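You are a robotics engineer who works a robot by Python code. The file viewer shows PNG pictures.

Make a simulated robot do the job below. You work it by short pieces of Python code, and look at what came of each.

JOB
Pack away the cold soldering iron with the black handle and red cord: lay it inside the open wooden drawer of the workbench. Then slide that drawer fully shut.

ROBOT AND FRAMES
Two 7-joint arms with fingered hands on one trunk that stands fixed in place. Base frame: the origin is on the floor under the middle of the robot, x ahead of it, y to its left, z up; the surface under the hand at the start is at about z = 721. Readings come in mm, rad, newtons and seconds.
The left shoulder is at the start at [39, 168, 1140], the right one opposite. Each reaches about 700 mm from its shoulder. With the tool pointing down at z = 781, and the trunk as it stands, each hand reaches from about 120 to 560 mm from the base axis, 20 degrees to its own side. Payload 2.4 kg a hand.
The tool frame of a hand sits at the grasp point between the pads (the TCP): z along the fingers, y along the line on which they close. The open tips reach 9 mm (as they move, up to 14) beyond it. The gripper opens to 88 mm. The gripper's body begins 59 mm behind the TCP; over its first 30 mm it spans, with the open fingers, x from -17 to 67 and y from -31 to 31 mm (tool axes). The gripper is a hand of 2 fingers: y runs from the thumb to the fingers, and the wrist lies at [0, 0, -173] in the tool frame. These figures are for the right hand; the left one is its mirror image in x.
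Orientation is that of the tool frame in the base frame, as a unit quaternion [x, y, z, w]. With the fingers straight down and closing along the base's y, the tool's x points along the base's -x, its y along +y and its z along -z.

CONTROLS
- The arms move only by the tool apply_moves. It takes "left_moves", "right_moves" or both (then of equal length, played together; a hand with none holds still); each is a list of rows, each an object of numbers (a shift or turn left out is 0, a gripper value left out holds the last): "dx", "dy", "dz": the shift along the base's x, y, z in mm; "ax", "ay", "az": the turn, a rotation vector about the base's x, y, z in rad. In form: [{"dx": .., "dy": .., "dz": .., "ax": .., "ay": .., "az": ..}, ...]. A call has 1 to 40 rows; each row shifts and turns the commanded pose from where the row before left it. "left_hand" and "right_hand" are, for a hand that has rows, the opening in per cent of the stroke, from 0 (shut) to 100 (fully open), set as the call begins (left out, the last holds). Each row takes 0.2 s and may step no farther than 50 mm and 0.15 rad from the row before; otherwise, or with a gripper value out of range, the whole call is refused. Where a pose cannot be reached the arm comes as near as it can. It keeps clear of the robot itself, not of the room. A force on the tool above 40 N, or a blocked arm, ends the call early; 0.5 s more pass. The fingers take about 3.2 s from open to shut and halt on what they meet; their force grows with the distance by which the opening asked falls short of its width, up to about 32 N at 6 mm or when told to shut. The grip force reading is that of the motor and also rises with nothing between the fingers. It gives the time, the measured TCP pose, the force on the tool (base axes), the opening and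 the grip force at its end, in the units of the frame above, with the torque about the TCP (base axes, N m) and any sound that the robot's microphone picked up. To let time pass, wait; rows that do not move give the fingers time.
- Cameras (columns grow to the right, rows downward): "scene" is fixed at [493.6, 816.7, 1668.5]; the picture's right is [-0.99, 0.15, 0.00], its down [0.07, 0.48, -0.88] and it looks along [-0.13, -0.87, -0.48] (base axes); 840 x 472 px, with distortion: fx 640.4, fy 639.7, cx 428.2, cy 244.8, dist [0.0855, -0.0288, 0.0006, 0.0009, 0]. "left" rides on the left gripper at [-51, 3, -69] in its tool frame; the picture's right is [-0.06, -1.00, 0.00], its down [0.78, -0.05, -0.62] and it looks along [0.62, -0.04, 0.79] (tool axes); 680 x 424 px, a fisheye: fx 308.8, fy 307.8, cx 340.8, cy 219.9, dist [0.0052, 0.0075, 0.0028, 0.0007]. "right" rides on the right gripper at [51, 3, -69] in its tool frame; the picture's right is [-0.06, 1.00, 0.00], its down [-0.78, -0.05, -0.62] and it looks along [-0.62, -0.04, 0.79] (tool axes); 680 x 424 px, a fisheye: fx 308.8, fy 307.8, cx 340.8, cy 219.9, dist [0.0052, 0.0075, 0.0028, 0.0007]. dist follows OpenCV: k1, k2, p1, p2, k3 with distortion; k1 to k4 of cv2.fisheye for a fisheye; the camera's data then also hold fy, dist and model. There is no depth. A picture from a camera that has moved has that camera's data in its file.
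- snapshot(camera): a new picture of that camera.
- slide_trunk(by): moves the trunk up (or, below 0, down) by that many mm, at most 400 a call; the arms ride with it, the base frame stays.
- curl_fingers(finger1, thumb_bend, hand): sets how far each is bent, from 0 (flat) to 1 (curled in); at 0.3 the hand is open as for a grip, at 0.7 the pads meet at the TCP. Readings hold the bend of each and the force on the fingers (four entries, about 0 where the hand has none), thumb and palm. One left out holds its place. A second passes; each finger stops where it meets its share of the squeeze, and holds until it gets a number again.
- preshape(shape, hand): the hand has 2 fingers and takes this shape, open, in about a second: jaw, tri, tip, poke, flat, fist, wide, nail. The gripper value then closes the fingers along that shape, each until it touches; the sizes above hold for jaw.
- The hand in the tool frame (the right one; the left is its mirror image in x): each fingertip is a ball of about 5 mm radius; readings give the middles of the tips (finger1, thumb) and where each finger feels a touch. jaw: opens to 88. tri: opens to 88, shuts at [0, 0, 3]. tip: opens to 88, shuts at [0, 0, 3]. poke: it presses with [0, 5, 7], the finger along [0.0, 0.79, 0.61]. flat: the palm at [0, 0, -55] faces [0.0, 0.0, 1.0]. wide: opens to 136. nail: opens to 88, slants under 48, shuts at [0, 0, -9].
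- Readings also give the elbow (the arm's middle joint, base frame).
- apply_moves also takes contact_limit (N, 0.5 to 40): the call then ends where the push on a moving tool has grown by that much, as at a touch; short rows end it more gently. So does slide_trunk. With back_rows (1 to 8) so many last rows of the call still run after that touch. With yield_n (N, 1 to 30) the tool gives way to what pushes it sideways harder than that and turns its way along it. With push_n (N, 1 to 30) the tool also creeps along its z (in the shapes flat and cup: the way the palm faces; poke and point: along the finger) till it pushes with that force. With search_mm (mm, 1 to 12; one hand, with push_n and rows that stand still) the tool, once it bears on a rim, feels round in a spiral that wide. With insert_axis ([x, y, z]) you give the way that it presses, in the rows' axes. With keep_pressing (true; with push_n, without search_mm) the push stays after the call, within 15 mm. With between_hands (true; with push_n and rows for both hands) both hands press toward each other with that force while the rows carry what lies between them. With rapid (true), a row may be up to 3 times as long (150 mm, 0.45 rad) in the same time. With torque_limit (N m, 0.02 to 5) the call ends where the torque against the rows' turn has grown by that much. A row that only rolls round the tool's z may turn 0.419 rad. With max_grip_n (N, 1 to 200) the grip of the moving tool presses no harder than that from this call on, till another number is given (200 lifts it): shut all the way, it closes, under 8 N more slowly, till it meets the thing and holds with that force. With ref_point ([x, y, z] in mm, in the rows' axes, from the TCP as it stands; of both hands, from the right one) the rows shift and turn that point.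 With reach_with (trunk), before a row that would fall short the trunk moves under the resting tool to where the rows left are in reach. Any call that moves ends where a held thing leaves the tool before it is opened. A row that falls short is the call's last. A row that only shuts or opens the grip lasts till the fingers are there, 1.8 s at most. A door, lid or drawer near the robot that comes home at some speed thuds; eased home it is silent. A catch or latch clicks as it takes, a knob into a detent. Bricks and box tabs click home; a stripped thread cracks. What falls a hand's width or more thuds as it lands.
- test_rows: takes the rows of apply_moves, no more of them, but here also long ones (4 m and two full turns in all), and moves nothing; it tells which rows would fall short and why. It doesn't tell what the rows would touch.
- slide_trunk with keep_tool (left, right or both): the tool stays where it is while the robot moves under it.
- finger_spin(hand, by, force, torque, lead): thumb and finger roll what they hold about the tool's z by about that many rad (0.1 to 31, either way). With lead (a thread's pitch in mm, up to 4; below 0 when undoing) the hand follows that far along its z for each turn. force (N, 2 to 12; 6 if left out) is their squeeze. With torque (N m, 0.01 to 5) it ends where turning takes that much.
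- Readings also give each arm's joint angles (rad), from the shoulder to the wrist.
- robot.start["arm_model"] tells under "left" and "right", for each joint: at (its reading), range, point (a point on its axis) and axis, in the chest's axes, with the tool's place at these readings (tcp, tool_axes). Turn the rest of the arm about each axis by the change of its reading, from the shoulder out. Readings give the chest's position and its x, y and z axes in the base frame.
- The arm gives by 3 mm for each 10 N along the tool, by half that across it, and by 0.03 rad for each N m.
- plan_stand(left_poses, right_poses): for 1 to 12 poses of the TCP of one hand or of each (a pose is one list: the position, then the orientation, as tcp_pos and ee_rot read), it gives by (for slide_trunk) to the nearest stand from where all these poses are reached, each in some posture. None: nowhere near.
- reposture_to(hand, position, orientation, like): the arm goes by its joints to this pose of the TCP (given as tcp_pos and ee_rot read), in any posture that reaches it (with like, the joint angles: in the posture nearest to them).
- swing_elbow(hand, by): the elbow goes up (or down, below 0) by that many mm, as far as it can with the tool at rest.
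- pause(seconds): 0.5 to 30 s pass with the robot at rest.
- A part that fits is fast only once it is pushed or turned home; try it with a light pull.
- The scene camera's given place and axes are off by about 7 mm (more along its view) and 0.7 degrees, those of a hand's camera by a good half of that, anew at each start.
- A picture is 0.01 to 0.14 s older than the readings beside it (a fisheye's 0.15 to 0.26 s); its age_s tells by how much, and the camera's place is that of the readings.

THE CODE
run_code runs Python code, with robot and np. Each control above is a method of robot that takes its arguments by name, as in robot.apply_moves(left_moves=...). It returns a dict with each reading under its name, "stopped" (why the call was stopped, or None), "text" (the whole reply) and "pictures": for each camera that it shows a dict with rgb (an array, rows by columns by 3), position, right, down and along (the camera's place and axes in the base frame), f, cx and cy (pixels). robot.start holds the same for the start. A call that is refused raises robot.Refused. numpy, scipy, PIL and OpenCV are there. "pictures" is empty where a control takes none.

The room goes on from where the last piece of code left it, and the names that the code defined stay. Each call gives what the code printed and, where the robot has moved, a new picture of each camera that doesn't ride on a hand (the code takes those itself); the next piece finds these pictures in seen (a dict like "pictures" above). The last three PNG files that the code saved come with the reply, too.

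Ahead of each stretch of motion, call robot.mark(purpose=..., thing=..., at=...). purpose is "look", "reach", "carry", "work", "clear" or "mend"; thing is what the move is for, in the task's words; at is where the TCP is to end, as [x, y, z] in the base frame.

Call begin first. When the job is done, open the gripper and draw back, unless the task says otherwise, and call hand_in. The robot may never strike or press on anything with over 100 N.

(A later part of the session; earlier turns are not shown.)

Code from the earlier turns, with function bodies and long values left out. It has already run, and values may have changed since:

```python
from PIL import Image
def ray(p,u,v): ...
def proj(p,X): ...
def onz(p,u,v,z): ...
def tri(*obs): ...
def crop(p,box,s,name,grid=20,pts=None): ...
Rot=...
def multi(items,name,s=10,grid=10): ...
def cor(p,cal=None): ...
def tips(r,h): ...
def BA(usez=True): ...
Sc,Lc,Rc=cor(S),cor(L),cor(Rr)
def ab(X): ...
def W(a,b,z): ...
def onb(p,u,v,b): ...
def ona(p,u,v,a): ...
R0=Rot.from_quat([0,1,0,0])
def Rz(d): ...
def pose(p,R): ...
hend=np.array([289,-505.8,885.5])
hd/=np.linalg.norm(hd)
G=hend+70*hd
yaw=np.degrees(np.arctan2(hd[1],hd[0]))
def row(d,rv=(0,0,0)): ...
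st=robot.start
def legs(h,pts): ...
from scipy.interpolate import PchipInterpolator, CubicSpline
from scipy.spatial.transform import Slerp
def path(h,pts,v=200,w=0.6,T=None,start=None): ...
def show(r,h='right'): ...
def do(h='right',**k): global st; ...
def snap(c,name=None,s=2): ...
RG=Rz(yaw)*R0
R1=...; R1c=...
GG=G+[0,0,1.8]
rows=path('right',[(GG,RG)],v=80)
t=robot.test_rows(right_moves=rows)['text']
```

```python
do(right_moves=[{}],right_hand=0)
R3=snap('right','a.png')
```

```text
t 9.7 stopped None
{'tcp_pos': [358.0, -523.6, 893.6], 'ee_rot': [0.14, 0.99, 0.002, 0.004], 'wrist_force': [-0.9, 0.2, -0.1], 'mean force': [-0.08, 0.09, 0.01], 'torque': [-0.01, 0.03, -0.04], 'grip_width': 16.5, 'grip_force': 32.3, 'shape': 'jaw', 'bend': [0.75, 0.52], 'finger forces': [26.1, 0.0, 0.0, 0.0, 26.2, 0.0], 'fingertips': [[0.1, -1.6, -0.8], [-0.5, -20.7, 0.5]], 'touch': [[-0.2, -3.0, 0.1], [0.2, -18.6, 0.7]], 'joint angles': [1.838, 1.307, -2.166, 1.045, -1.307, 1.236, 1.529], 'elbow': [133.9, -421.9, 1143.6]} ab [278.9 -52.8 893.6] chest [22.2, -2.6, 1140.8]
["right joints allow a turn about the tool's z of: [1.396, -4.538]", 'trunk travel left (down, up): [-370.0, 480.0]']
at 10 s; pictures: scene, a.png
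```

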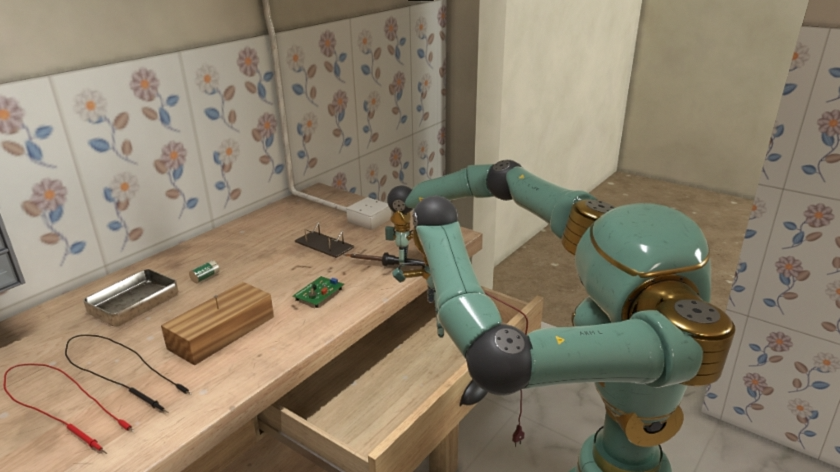

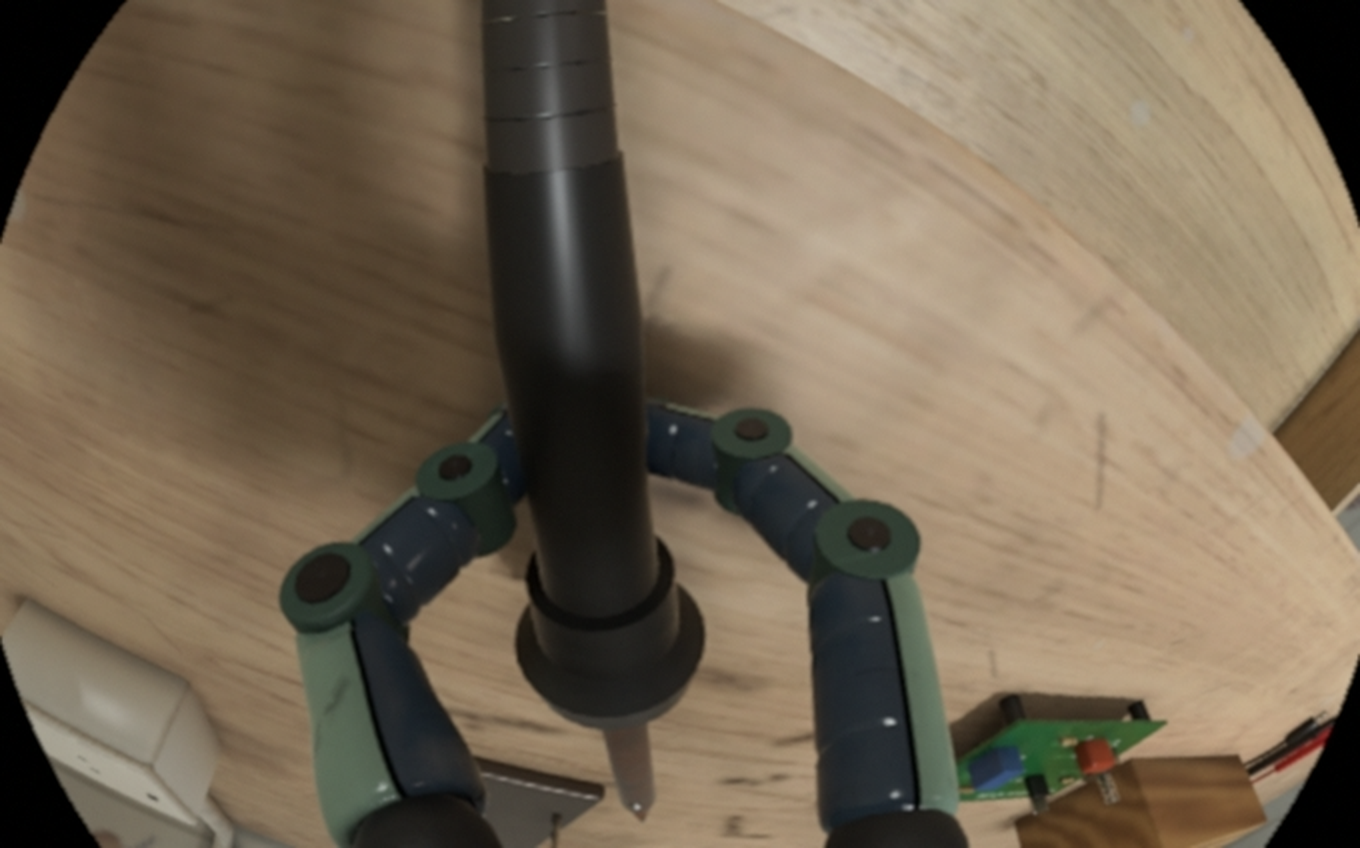

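```python
def tcp_for(a,b,z,y,back=95):
    """TCP so that the hanging cord is at bench (a,b)"""
    return W(a,b,z)+Rz(y).apply([back,11,0])
p_now=np.array(st['right_tcp_pos'])
for z in (1110,1130,1150):
    T1=tcp_for(215,272,z,yaw)
    rows=path('right',[(p_now+[-5,5,50],RG),(T1,RG)],v=130)
    print(T1,robot.test_rows(right_moves=rows)['text'])
robot.mark(purpose='carry',thing='soldering iron',at=[float(x) for x in tcp_for(215,272,1130,yaw)])
do(right_moves=path('right',[(p_now+[-8,8,50],RG)],v=80))
R3=snap('right','a.png')
S3=snap('scene');crop(S3,(330,150,570,472),4,'b.png')
```

```text
[ 177.701 -354.426 1110.   ] every row is in reach
right fingertips at the last pose, as now bent (base frame): [[175.0, -357.0, 1111.0], [170.0, -376.0, 1110.0]]
[ 177.701 -354.426 1130.   ] every row is in reach
right fingertips at the last pose, as now bent (base frame): [[175.0, -357.0, 1131.0], [170.0, -376.0, 1130.0]]
[ 177.701 -354.426 1150.   ] every row is in reach
right fingertips at the last pose, as now bent (base frame): [[175.0, -357.0, 1151.0], [170.0, -376.0, 1150.0]]
t 11.7 stopped None
{'tcp_pos': [348.0, -516.2, 944.9], 'ee_rot': [0.136, 0.991, -0.001, -0.001], 'wrist_force': [-0.2, 1.0, -1.0], 'torque': [0.0, -0.01, -0.06], 'grip_width': 16.5, 'grip_force': 31.5, 'shape': 'jaw', 'bend': [0.75, 0.52], 'finger forces': [25.8, 0.0, 0.1, 0.1, 26.5, 0.0], 'fingertips': [[-0.8, -2.6, -0.5], [-0.5, -20.7, 0.5]], 'touch': [[-0.2, -3.2, -0.3], [0.2, -19.5, 1.0]], 'joint angles': [2.012, 1.398, -2.108, 1.19, -1.452, 1.428, 1.611], 'elbow': [109.9, -429.6, 1152.2]} ab [277.  -40.5 944.9] chest [22.1, -2.5, 1140.9]
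["right joints allow a turn about the tool's z of: [1.396, -4.538]", 'trunk travel left (down, up): [-370.0, 480.0]']
at 12 s; pictures: scene, a.png, b.png
```

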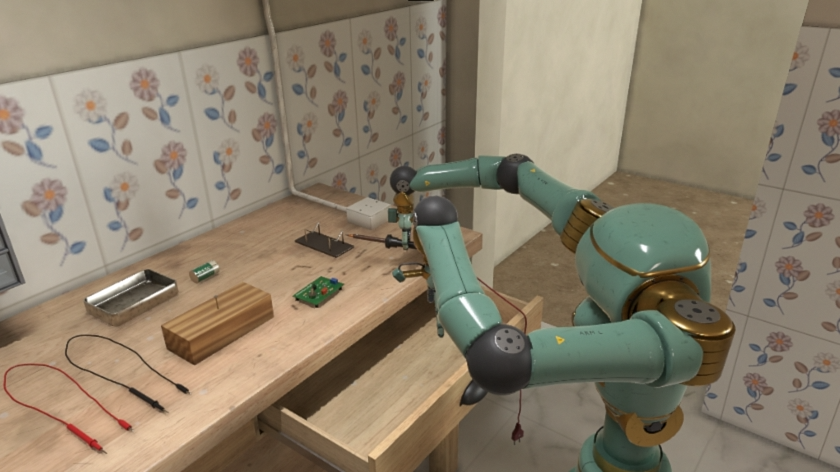

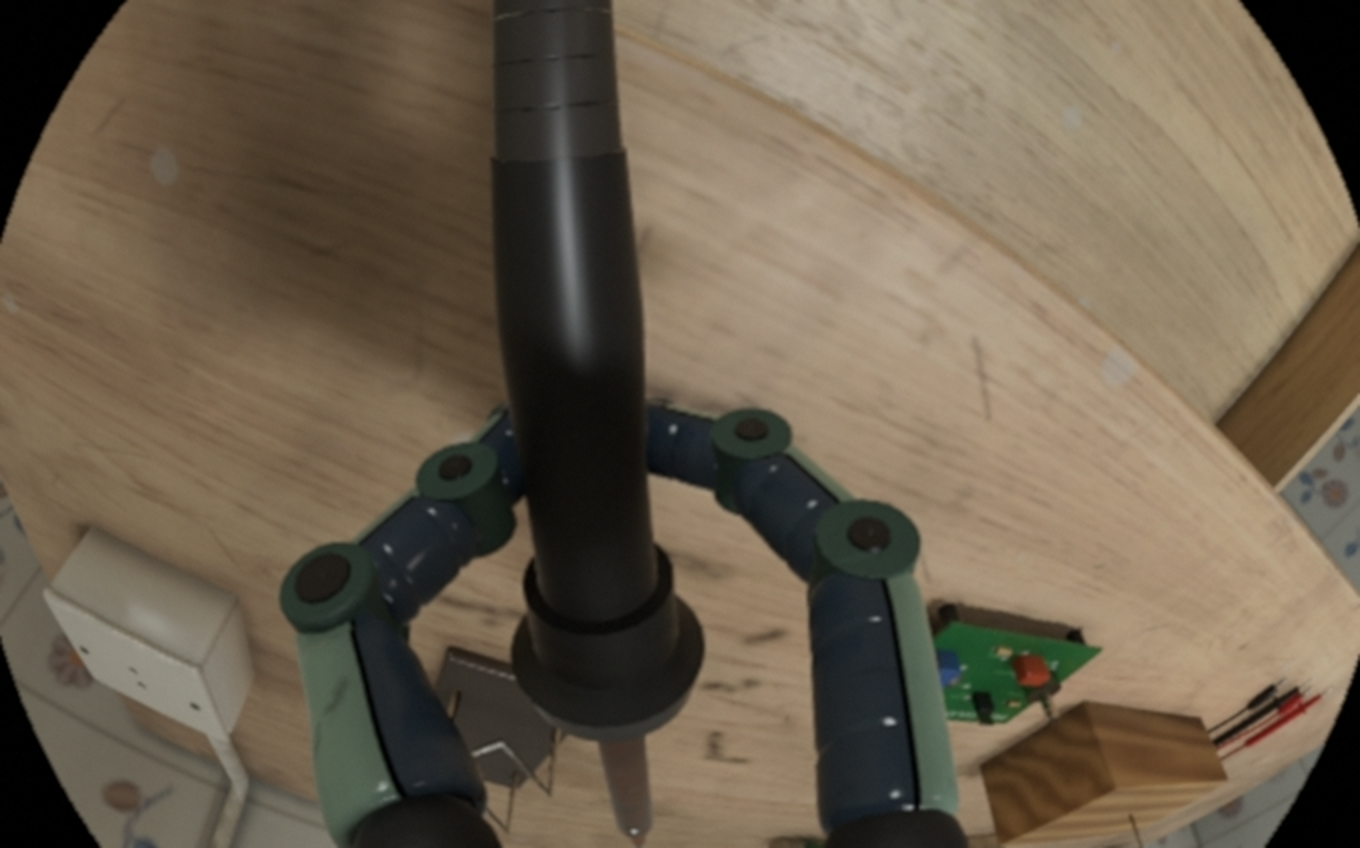

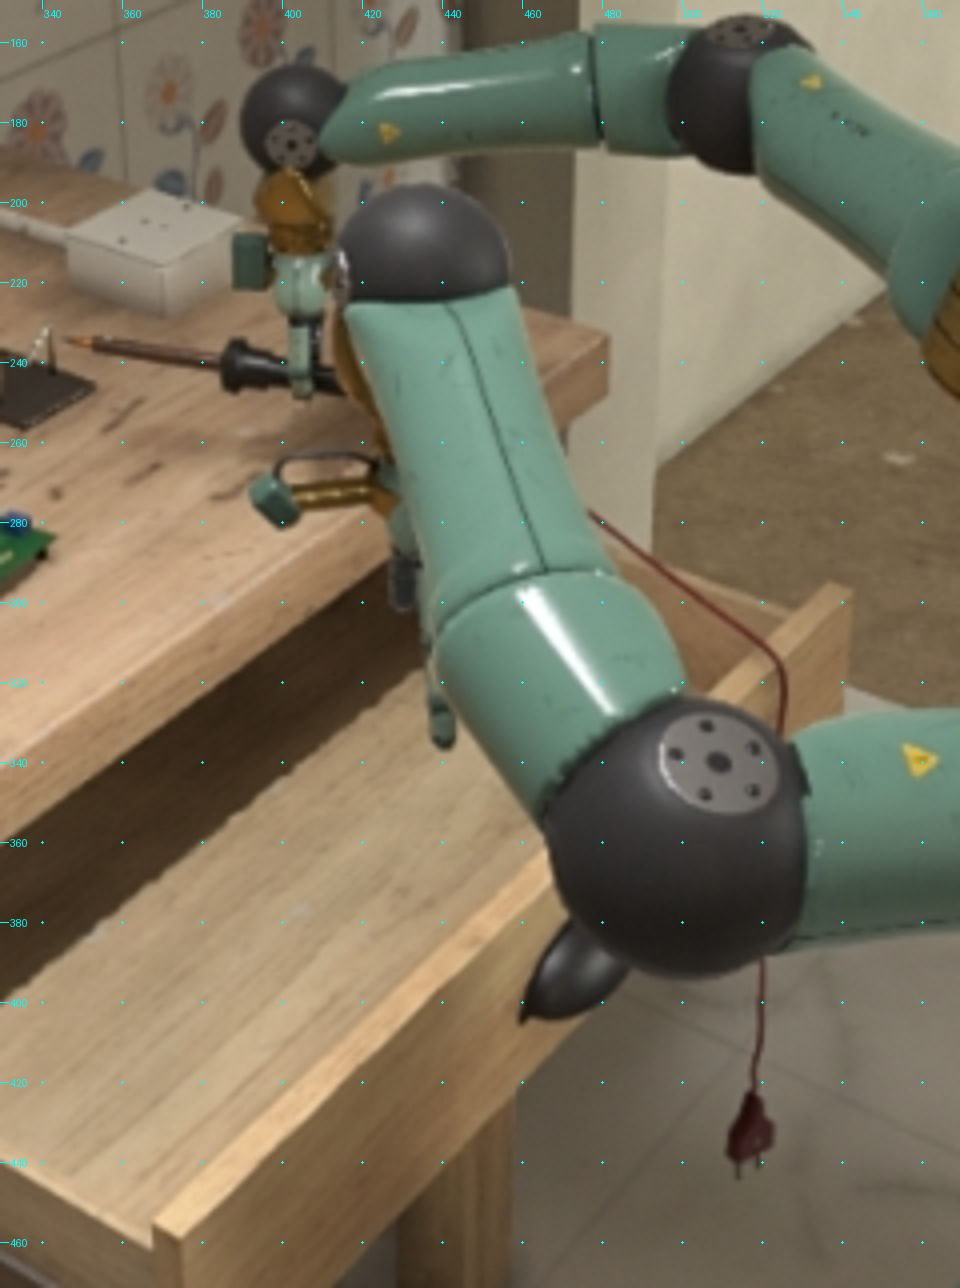

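```python
T1=tcp_for(220,272,1135,yaw)
rows=path('right',[(T1,RG)],v=130)
t=robot.test_rows(right_moves=rows)['text'];print(t)
if t.startswith('every'):
    do(right_moves=rows)
    R3=snap('right','a.png');L3=snap('left','c.png')
    S3=snap('scene');crop(S3,(400,150,600,472),4,'b.png')
```

```text
every row is in reach
right fingertips at the last pose, as now bent (base frame): [[180.0, -354.0, 1134.0], [175.0, -372.0, 1133.0]]
t 16.2 stopped None
{'tcp_pos': [182.6, -350.6, 1134.4], 'ee_rot': [0.14, 0.99, -0.003, -0.001], 'wrist_force': [-0.4, -0.4, -1.3], 'torque': [0.05, -0.02, -0.02], 'grip_width': 16.5, 'grip_force': 31.8, 'shape': 'jaw', 'bend': [0.75, 0.52], 'finger forces': [25.7, 0.1, 0.0, 0.0, 26.7, 0.0], 'fingertips': [[-0.8, -2.6, -0.5], [-0.5, -20.7, 0.5]], 'touch': [[0.0, -2.7, -1.4], [-0.1, -19.9, 0.3]], 'joint angles': [1.251, 1.948, -0.543, 2.211, -1.031, 1.986, 2.302], 'elbow': [-31.5, -423.3, 1193.1]} ab [ 276.9  193.5 1134.4] chest [22.8, -2.1, 1141.0]
["right joints allow a turn about the tool's z of: [1.047, -5.236]", 'trunk travel left (down, up): [-370.0, 480.0]']
at 17 s; pictures: scene, a.png, c.png, b.png
```

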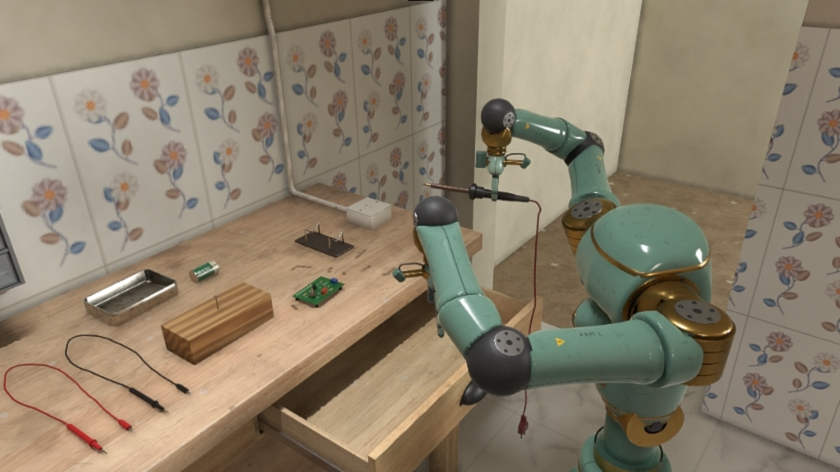

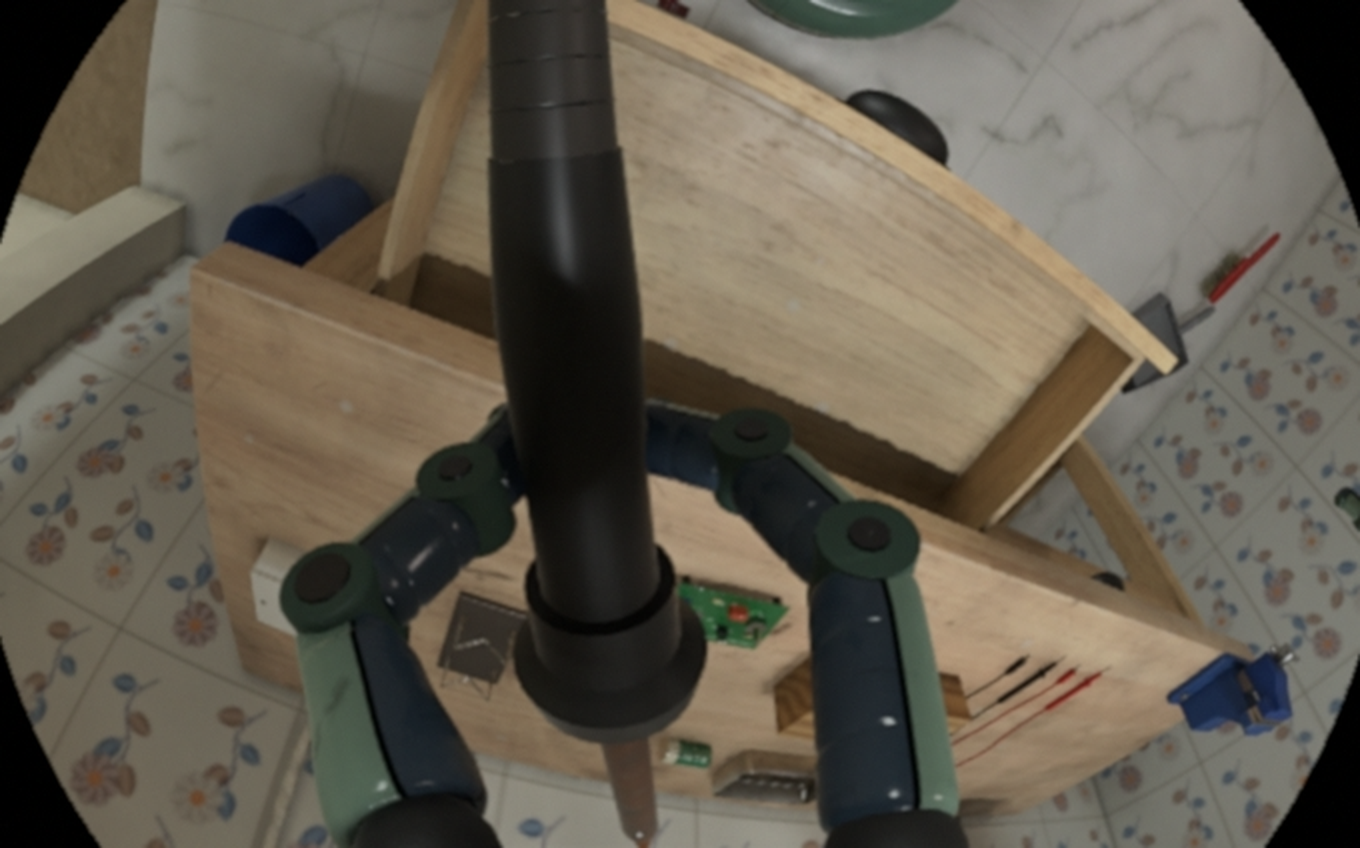

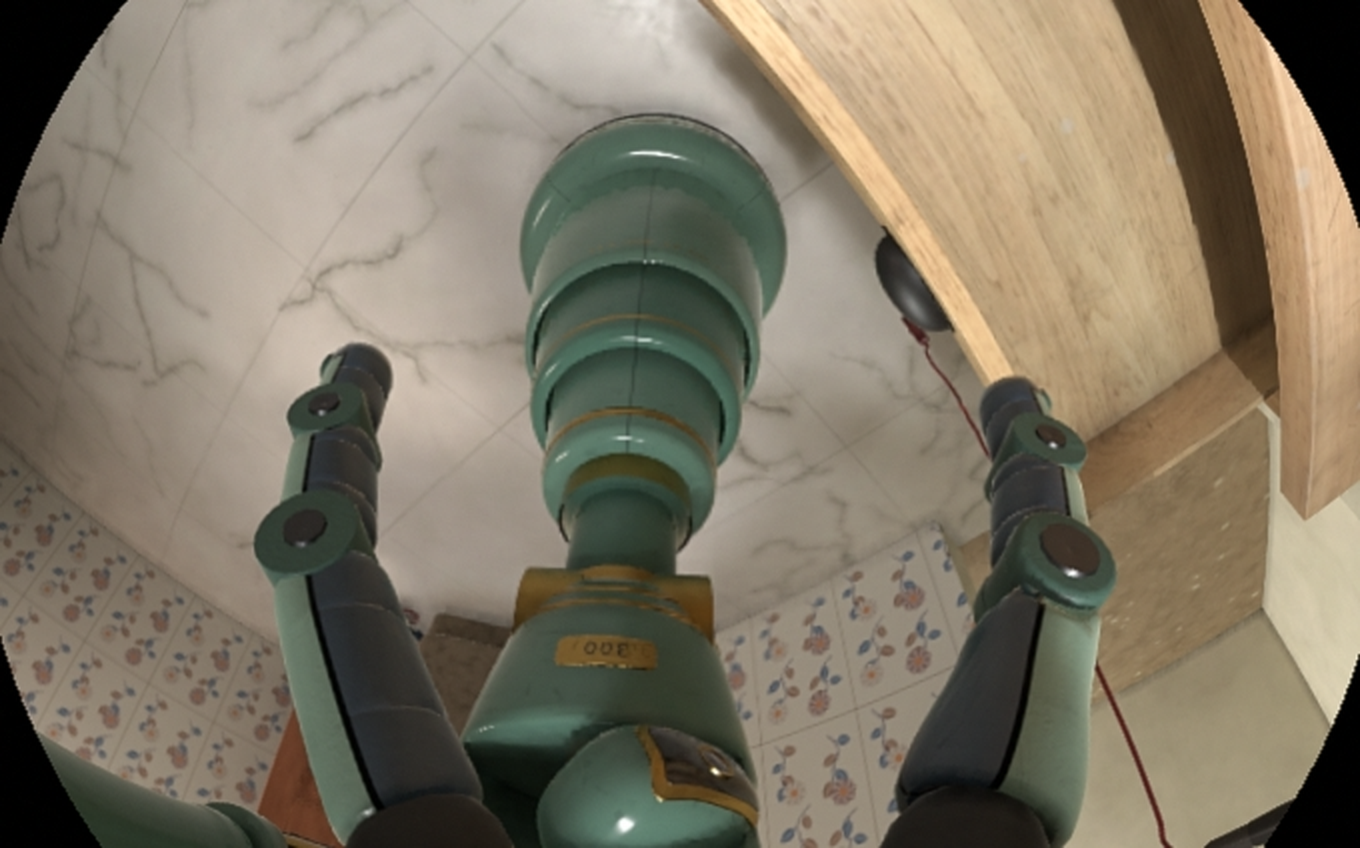

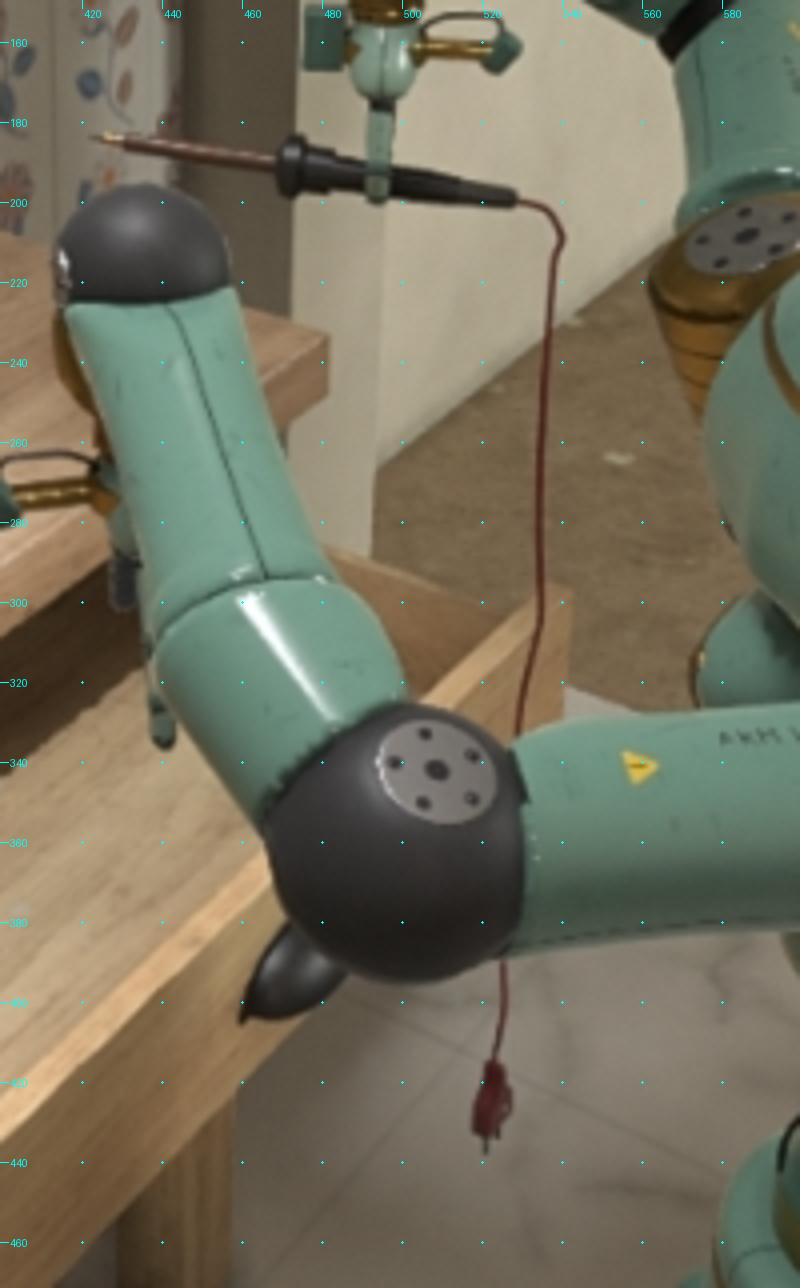

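```python
pl,e=tri((cor(S3),523,415),(cor(L3),463,173));print(ab(pl),e)
pb=onb(cor(S3),521,438,ab(pl)[1]);print(ab(pb), ab(tri((cor(S3),522,426),(cor(R3),336,3))[0]))
up=float(np.clip(875-pb[2],370,400));print(up)
robot.mark(purpose='carry',thing='soldering iron',at=[float(x) for x in T1+[0,0,up]])
st=robot.slide_trunk(by=up);show(st)
R3=snap('right','a.png');L3=snap('left','c.png')
S3=snap('scene');crop(S3,(400,0,600,340),4,'b.png')
```

```text
[232.3 276.5 562.3] [1.4, 1.4]
[235.7 276.5 488.9] [230.2 266.  518.8]
386.06681950556003
t 22.6 stopped None
{'tcp_pos': [181.1, -351.6, 1519.2], 'ee_rot': [0.14, 0.99, -0.003, -0.001], 'wrist_force': [-0.7, 1.1, -1.7], 'torque': [-0.01, 0.0, 0.0], 'grip_width': 17.2, 'grip_force': 32.1, 'shape': 'jaw', 'bend': [0.76, 0.52], 'finger forces': [26.4, 0.1, 0.0, 0.0, 26.7, 0.0], 'fingertips': [[0.4, -1.9, -1.2], [-0.5, -20.7, 0.5]], 'touch': [[-0.2, -4.0, -0.7], [0.0, -20.4, -0.6]], 'joint angles': [0.757, 2.21, -0.405, 2.171, -0.949, 1.66, 2.112], 'elbow': [-65.4, -390.4, 1653.3]} ab [ 275.1  193.9 1519.2] chest [3.6, -1.2, 1527.6]
['trunk travel left (down, up): [-756.0, 93.0]']
at 23 s; pictures: scene, a.png, c.png, b.png
```

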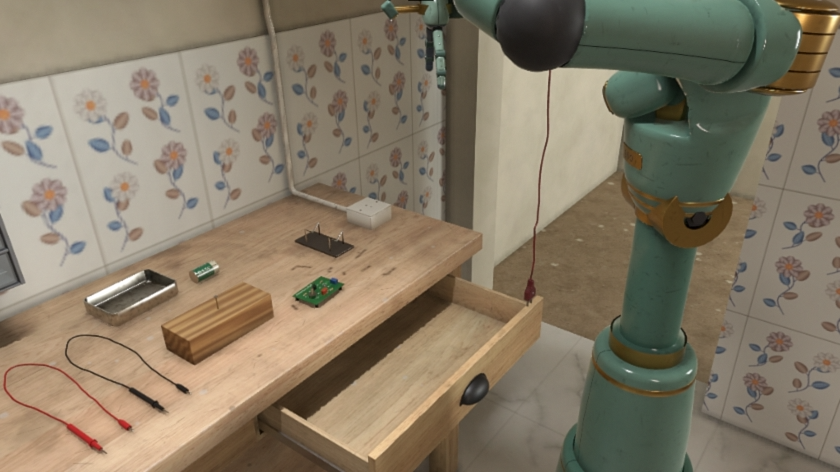

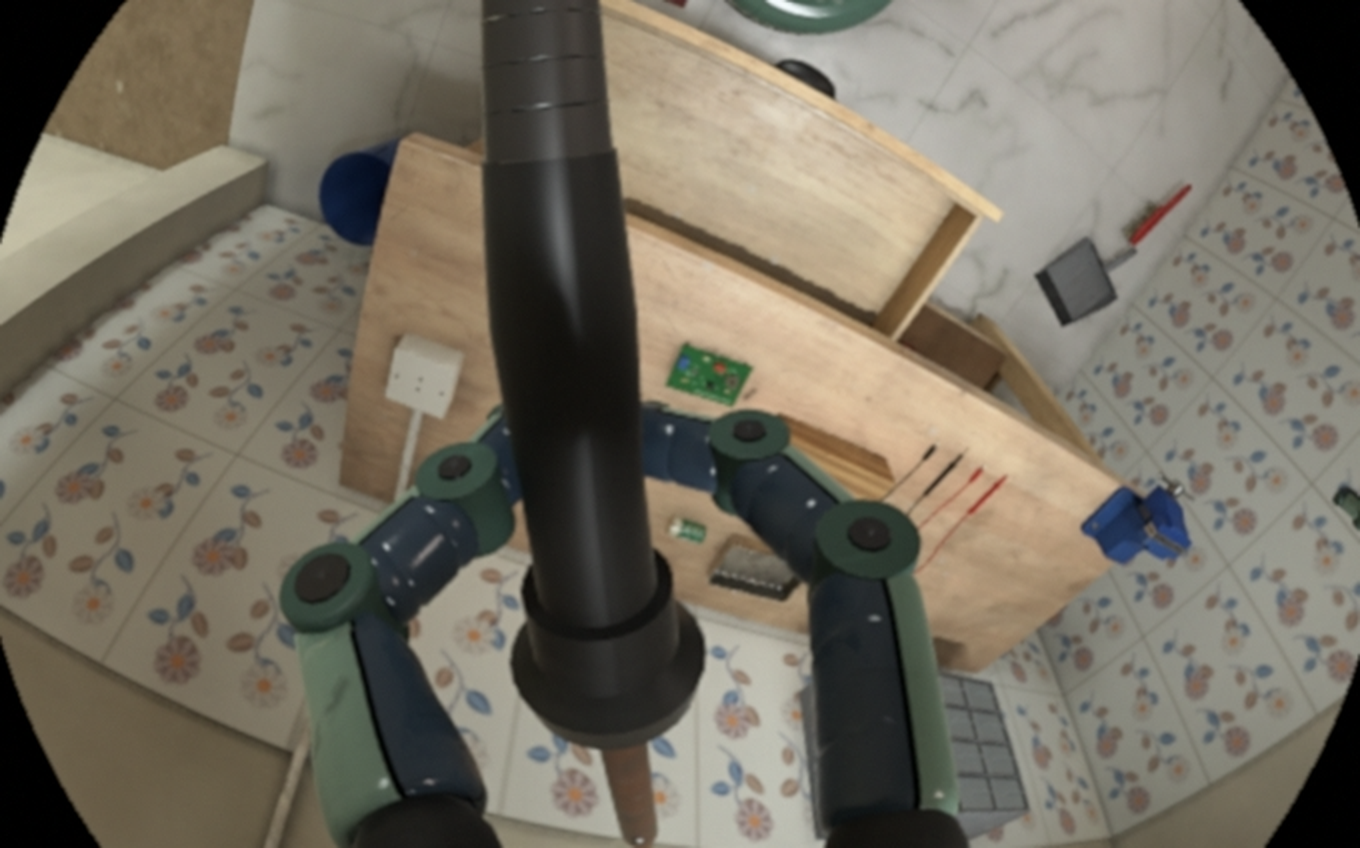

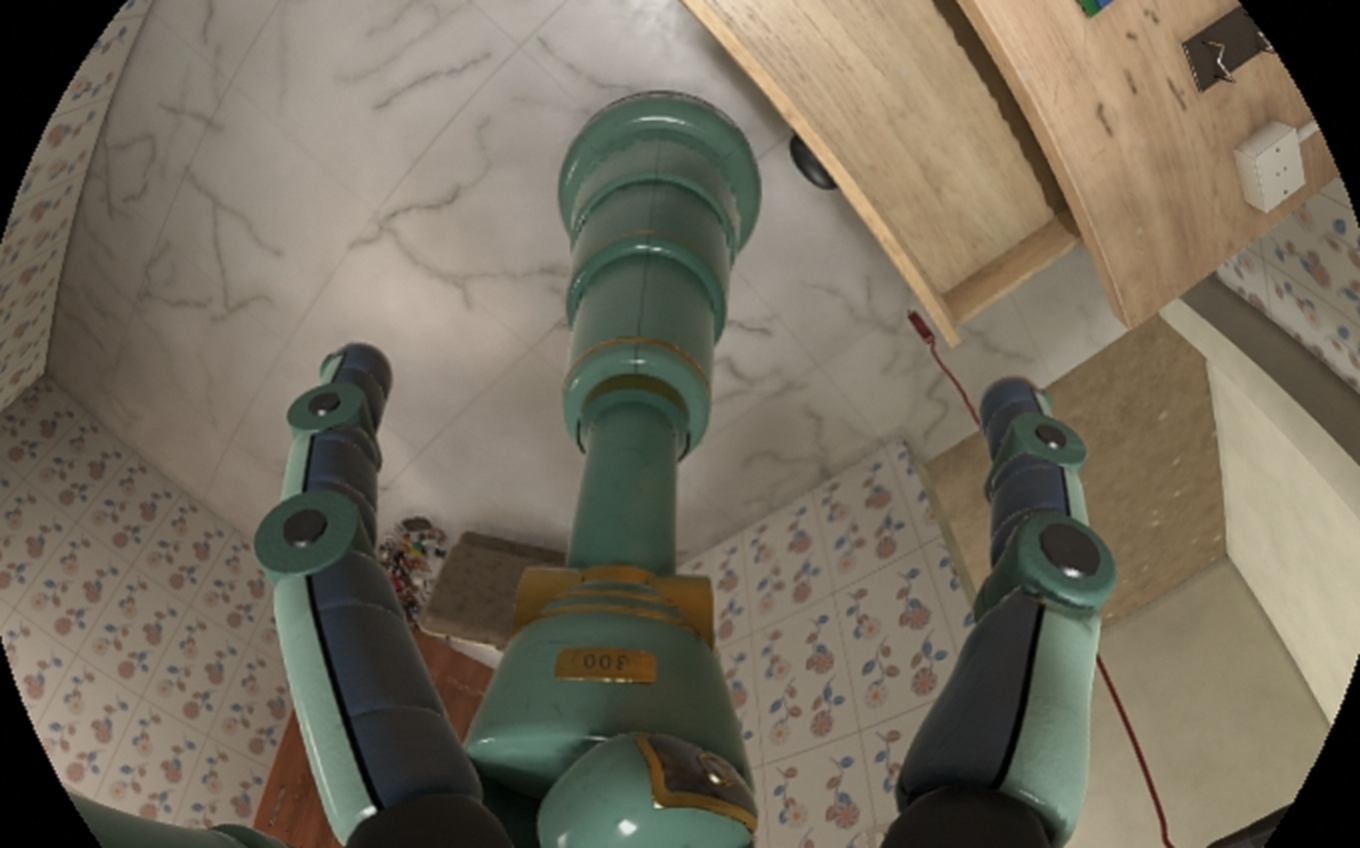

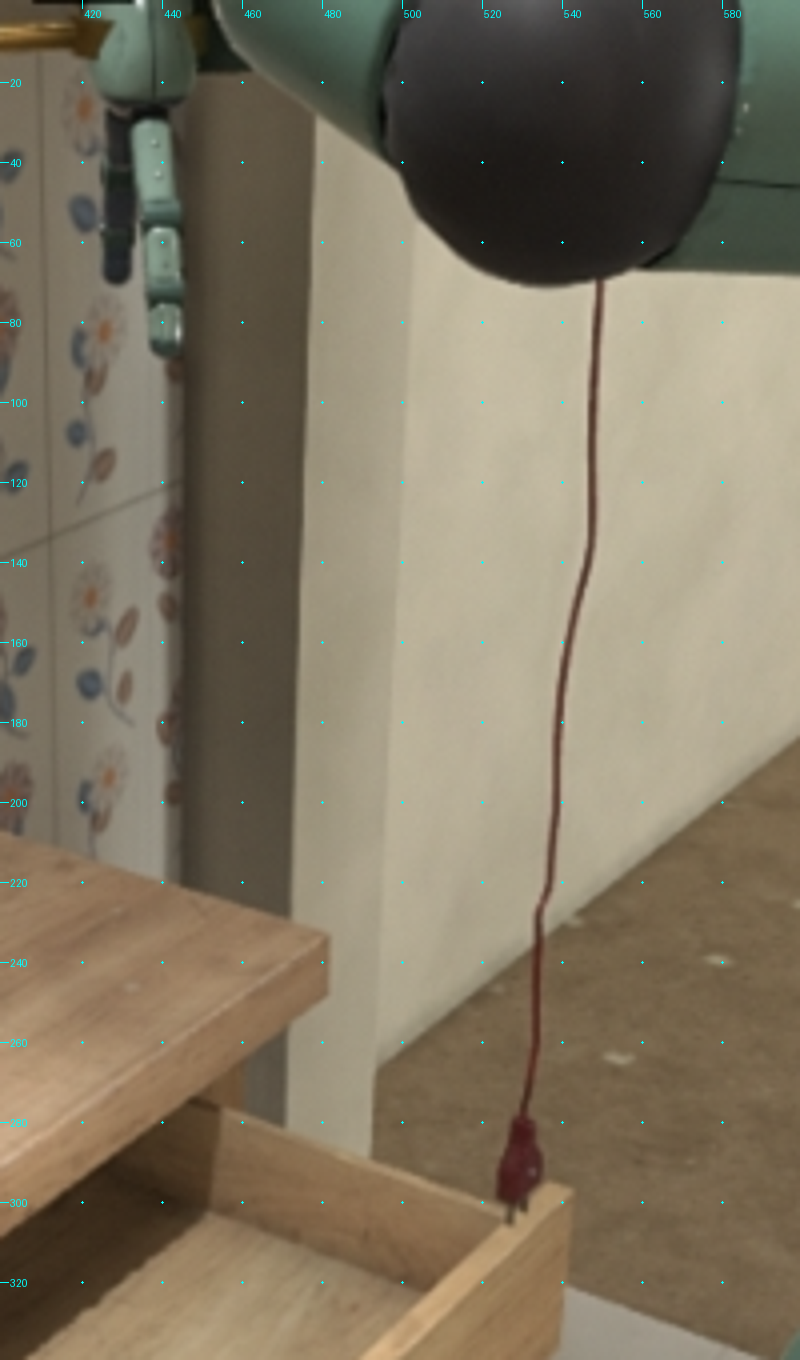

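```python
pb,e=tri((cor(S3),528.5,304),(cor(L3),455,154));print('plug bottom',ab(pb),e)
def path(h,pts,v=200,w=0.6,T=None,start=None,ramp=None):
    p0,Q0=start if start else (np.array(st[h+'_tcp_pos']),Rot.from_quat(st[h+'_ee_rot']))
    ps=np.array([p0]+[p for p,_ in pts],float);Qs=Rot.concatenate([Q0]+[q for _,q in pts])
    d=np.maximum(np.linalg.norm(np.diff(ps,axis=0),axis=1)/v,(Qs[1:]*Qs[:-1].inv()).magnitude()/w)+1e-6
    s=np.r_[0,np.cumsum(d)];f=PchipInterpolator(s,ps);sl=Slerp(s,Qs)
    ramp=ramp or min(1.0,max(0.4,s[-1]))
    n=int(np.ceil((T or (s[-1]+ramp))/0.2-1e-6))
    while True:
        t=(np.arange(n)+.5)*.2; vel=np.sin(np.clip(np.minimum(t,n*.2-t)/ramp,0,1)*np.pi/2)**2
        u=np.clip(np.r_[0,np.cumsum(vel)]/vel.sum()*s[-1],0,s[-1])
        pp=f(u);qq=sl(u);dp=np.diff(pp,axis=0);dr=(qq[1:]*qq[:-1].inv()).as_rotvec()
        if np.linalg.norm(dp,axis=1).max()<49.5 and np.linalg.norm(dr,axis=1).max()<.148:break
        n+=1
    return [row(a,b) for a,b in zip(dp,dr)]
T2=tcp_for(430,150,1512,yaw)
rows=path('right',[(T2,RG)],T=3.0,ramp=1.5)
t=robot.test_rows(right_moves=rows)['text'];print(T2,t)
lay=[(230,150,1215,yaw),(160,105,1140,0),(215,55,1075,20),(435,100,925,45)]
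print(robot.test_rows(right_moves=legs('right',[(T2,RG)]+[(tcp_for(a,b,z+135,y),Rz(y)*R0) for a,b,z,y in lay]))['text'])
if t.startswith('every') and pb[2]>850:
    robot.mark(purpose='carry',thing='soldering iron',at=[float(x) for x in T2])
    do(right_moves=rows)
    R3=snap('right','a.png');L3=snap('left','c.png')
    S3=snap('scene');crop(S3,(300,200,560,472),4,'b.png')
```

```text
plug bottom [240.6 268.3 883.2] [3.4, 3.4]
[ 416.067 -288.924 1512.   ] every row is in reach
right fingertips at the last pose, as now bent (base frame): [[415.0, -291.0, 1514.0], [410.0, -309.0, 1512.0]]
every row is in reach
right fingertips at the last pose, as now bent (base frame): [[421.0, -232.0, 1062.0], [435.0, -245.0, 1060.0]]
t 26.9 stopped None
{'tcp_pos': [416.6, -287.7, 1513.7], 'ee_rot': [0.139, 0.99, 0.001, 0.001], 'wrist_force': [0.6, 0.4, -0.6], 'torque': [-0.01, -0.02, 0.02], 'grip_width': 17.7, 'grip_force': 31.8, 'shape': 'jaw', 'bend': [0.76, 0.52], 'finger forces': [26.2, 0.1, 0.0, 0.0, 26.5, 0.0], 'fingertips': [[0.4, -1.9, -1.2], [-0.5, -20.7, 0.5]], 'touch': [[0.0, -3.6, -0.7], [0.1, -20.3, -0.7]], 'joint angles': [-0.637, 2.405, 0.62, 1.365, -0.904, 1.518, 2.14], 'elbow': [161.9, -341.9, 1685.7]} ab [ 487.    72.8 1513.7] chest [6.0, -1.0, 1527.1]
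["right joints allow a turn about the tool's z of: [0.873, -5.236]", 'trunk travel left (down, up): [-756.0, 93.0]']
at 27 s; pictures: scene, a.png, c.png, b.png
```

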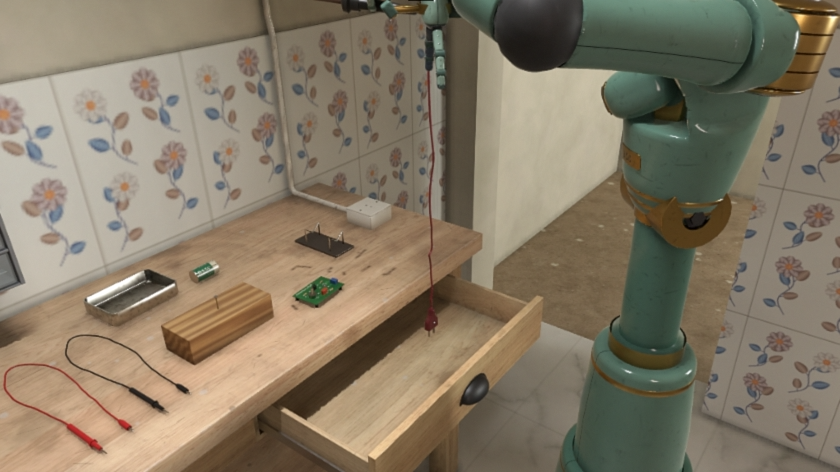

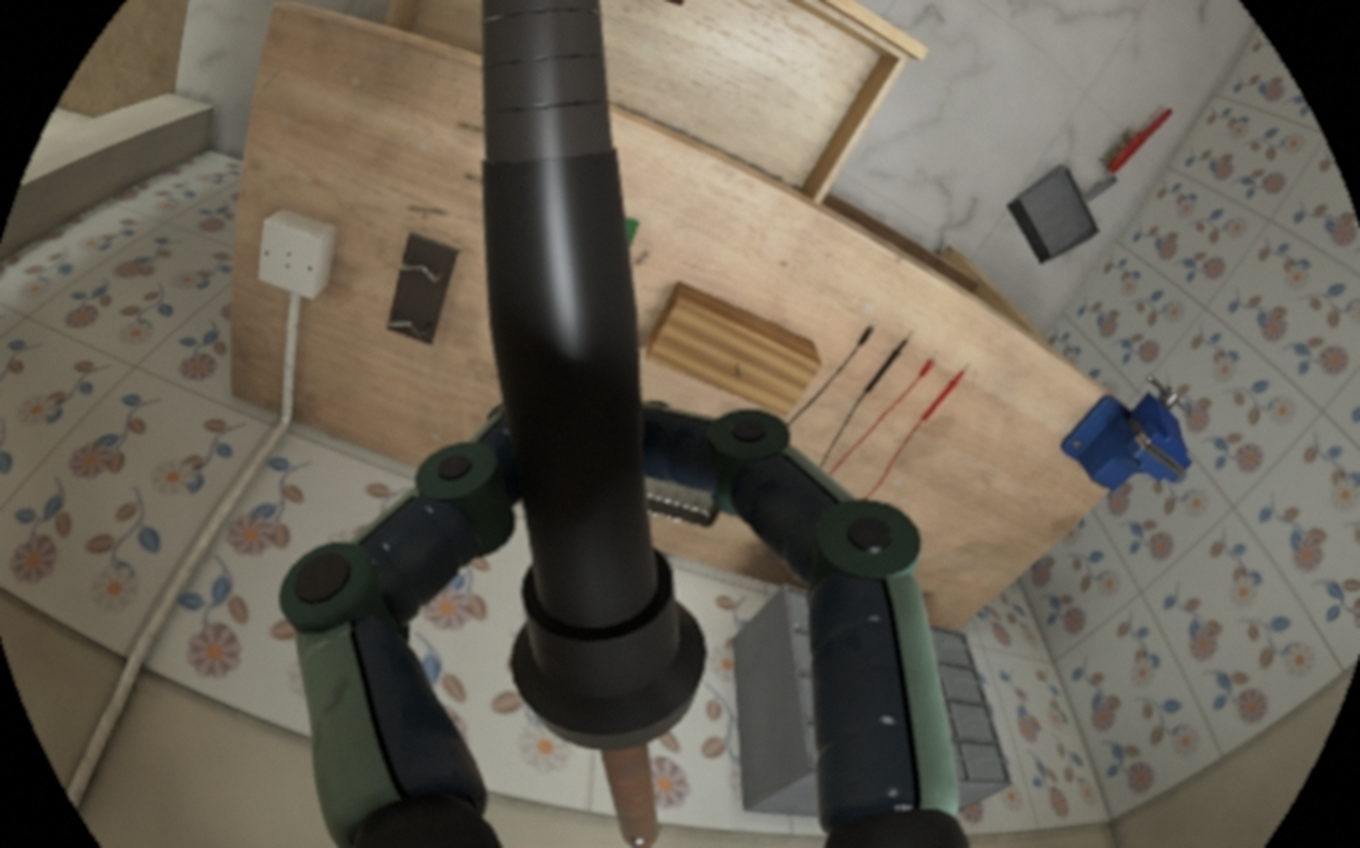

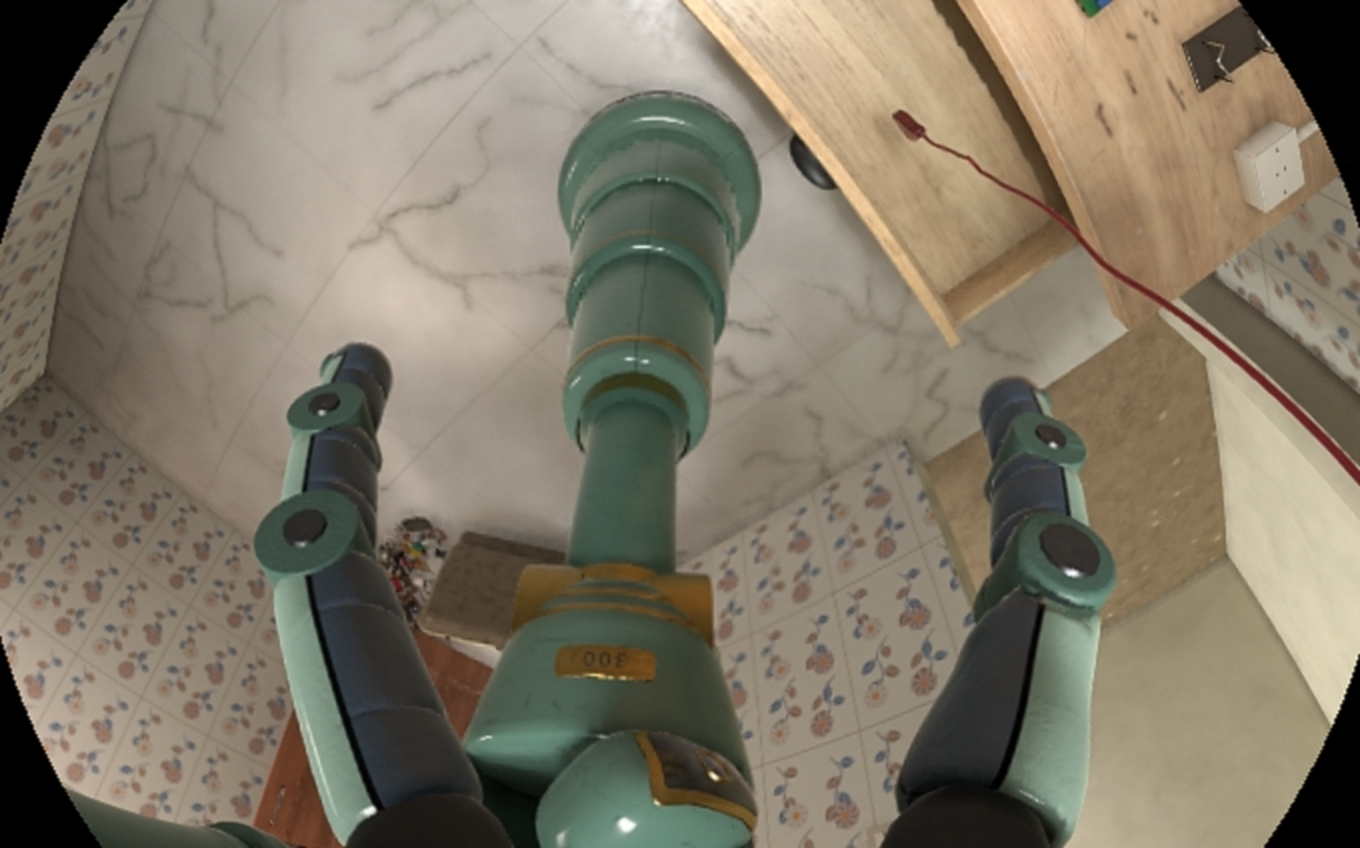

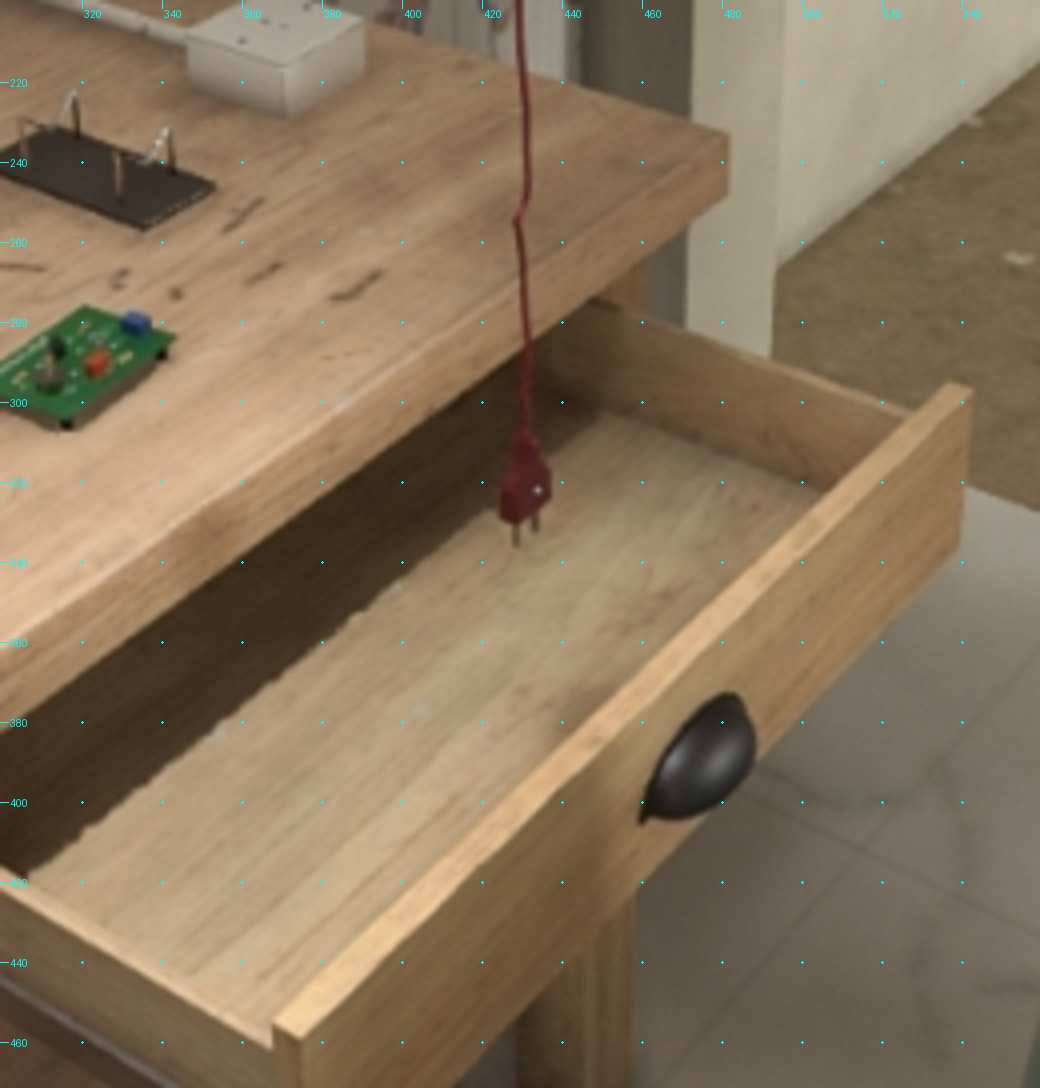

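```python
pb,e=tri((cor(S3),431,334),(cor(L3),446.5,56.5));print('plug bottom',ab(pb),e)
dn=float(np.clip(pb[2]-723,135,155));print(dn)
robot.mark(purpose='carry',thing='soldering iron',at=[float(x) for x in T2-[0,0,dn]])
st=robot.slide_trunk(by=-dn);show(st)
z0=st['right_tcp_pos'][2]
pts=[(tcp_for(385,155,z0-35,yaw),RG),(tcp_for(215,160,z0-165,yaw),RG)]
rows=path('right',pts,v=120)
t=robot.test_rows(right_moves=rows)['text'];print(t)
if t.startswith('every'):
    robot.mark(purpose='carry',thing='soldering iron',at=[float(x) for x in pts[-1][0]])
    do(right_moves=rows)
R3=snap('right','a.png');L3=snap('left');crop(L3,(380,0,680,260),4,'c.png')
S3=snap('scene');crop(S3,(300,200,560,472),4,'b.png')
```

```text
plug bottom [452.5 155.3 880.3] [4.1, 4.1]
155.0
t 29.9 stopped None
{'tcp_pos': [414.6, -288.7, 1359.1], 'ee_rot': [0.139, 0.99, 0.001, 0.001], 'wrist_force': [-0.7, 0.8, -1.3], 'torque': [0.01, 0.04, -0.01], 'grip_width': 17.7, 'grip_force': 32.3, 'shape': 'jaw', 'bend': [0.76, 0.52], 'finger forces': [26.0, 0.0, 0.1, 0.0, 26.3, 0.1], 'fingertips': [[0.4, -1.9, -1.2], [-0.5, -20.7, 0.5]], 'touch': [[1.1, -4.3, -0.7], [0.0, -20.2, -0.5]], 'joint angles': [-0.515, 2.555, 0.321, 1.384, -0.674, 1.377, 2.009], 'elbow': [161.5, -311.1, 1557.1]} ab [ 484.9   73.5 1359.1] chest [7.4, -2.5, 1372.9]
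['trunk travel left (down, up): [-601.0, 248.0]']
every row is in reach
right fingertips at the last pose, as now bent (base frame): [[257.0, -436.0, 1194.0], [252.0, -454.0, 1192.0]]
t 34.1 stopped None
{'tcp_pos': [257.2, -432.6, 1192.3], 'ee_rot': [0.139, 0.99, 0.001, 0.001], 'wrist_force': [-0.2, 0.0, -0.5], 'torque': [0.0, -0.01, -0.01], 'grip_width': 17.7, 'grip_force': 31.9, 'shape': 'jaw', 'bend': [0.76, 0.52], 'finger forces': [26.1, 0.0, 0.1, 0.0, 26.4, 0.0], 'fingertips': [[0.4, -1.9, -1.2], [-0.5, -20.7, 0.5]], 'touch': [[1.2, -3.9, -1.3], [0.1, -19.8, -0.4]], 'joint angles': [0.293, 1.953, -0.637, 1.887, -1.3, 1.152, 1.936], 'elbow': [20.7, -424.8, 1461.2]} ab [ 271.8   82.8 1192.3] chest [5.9, -2.5, 1373.0]
["right joints allow a turn about the tool's z of: [1.745, -4.887]", 'trunk travel left (down, up): [-601.0, 248.0]']
at 34 s; pictures: scene, a.png, c.png, b.png
```

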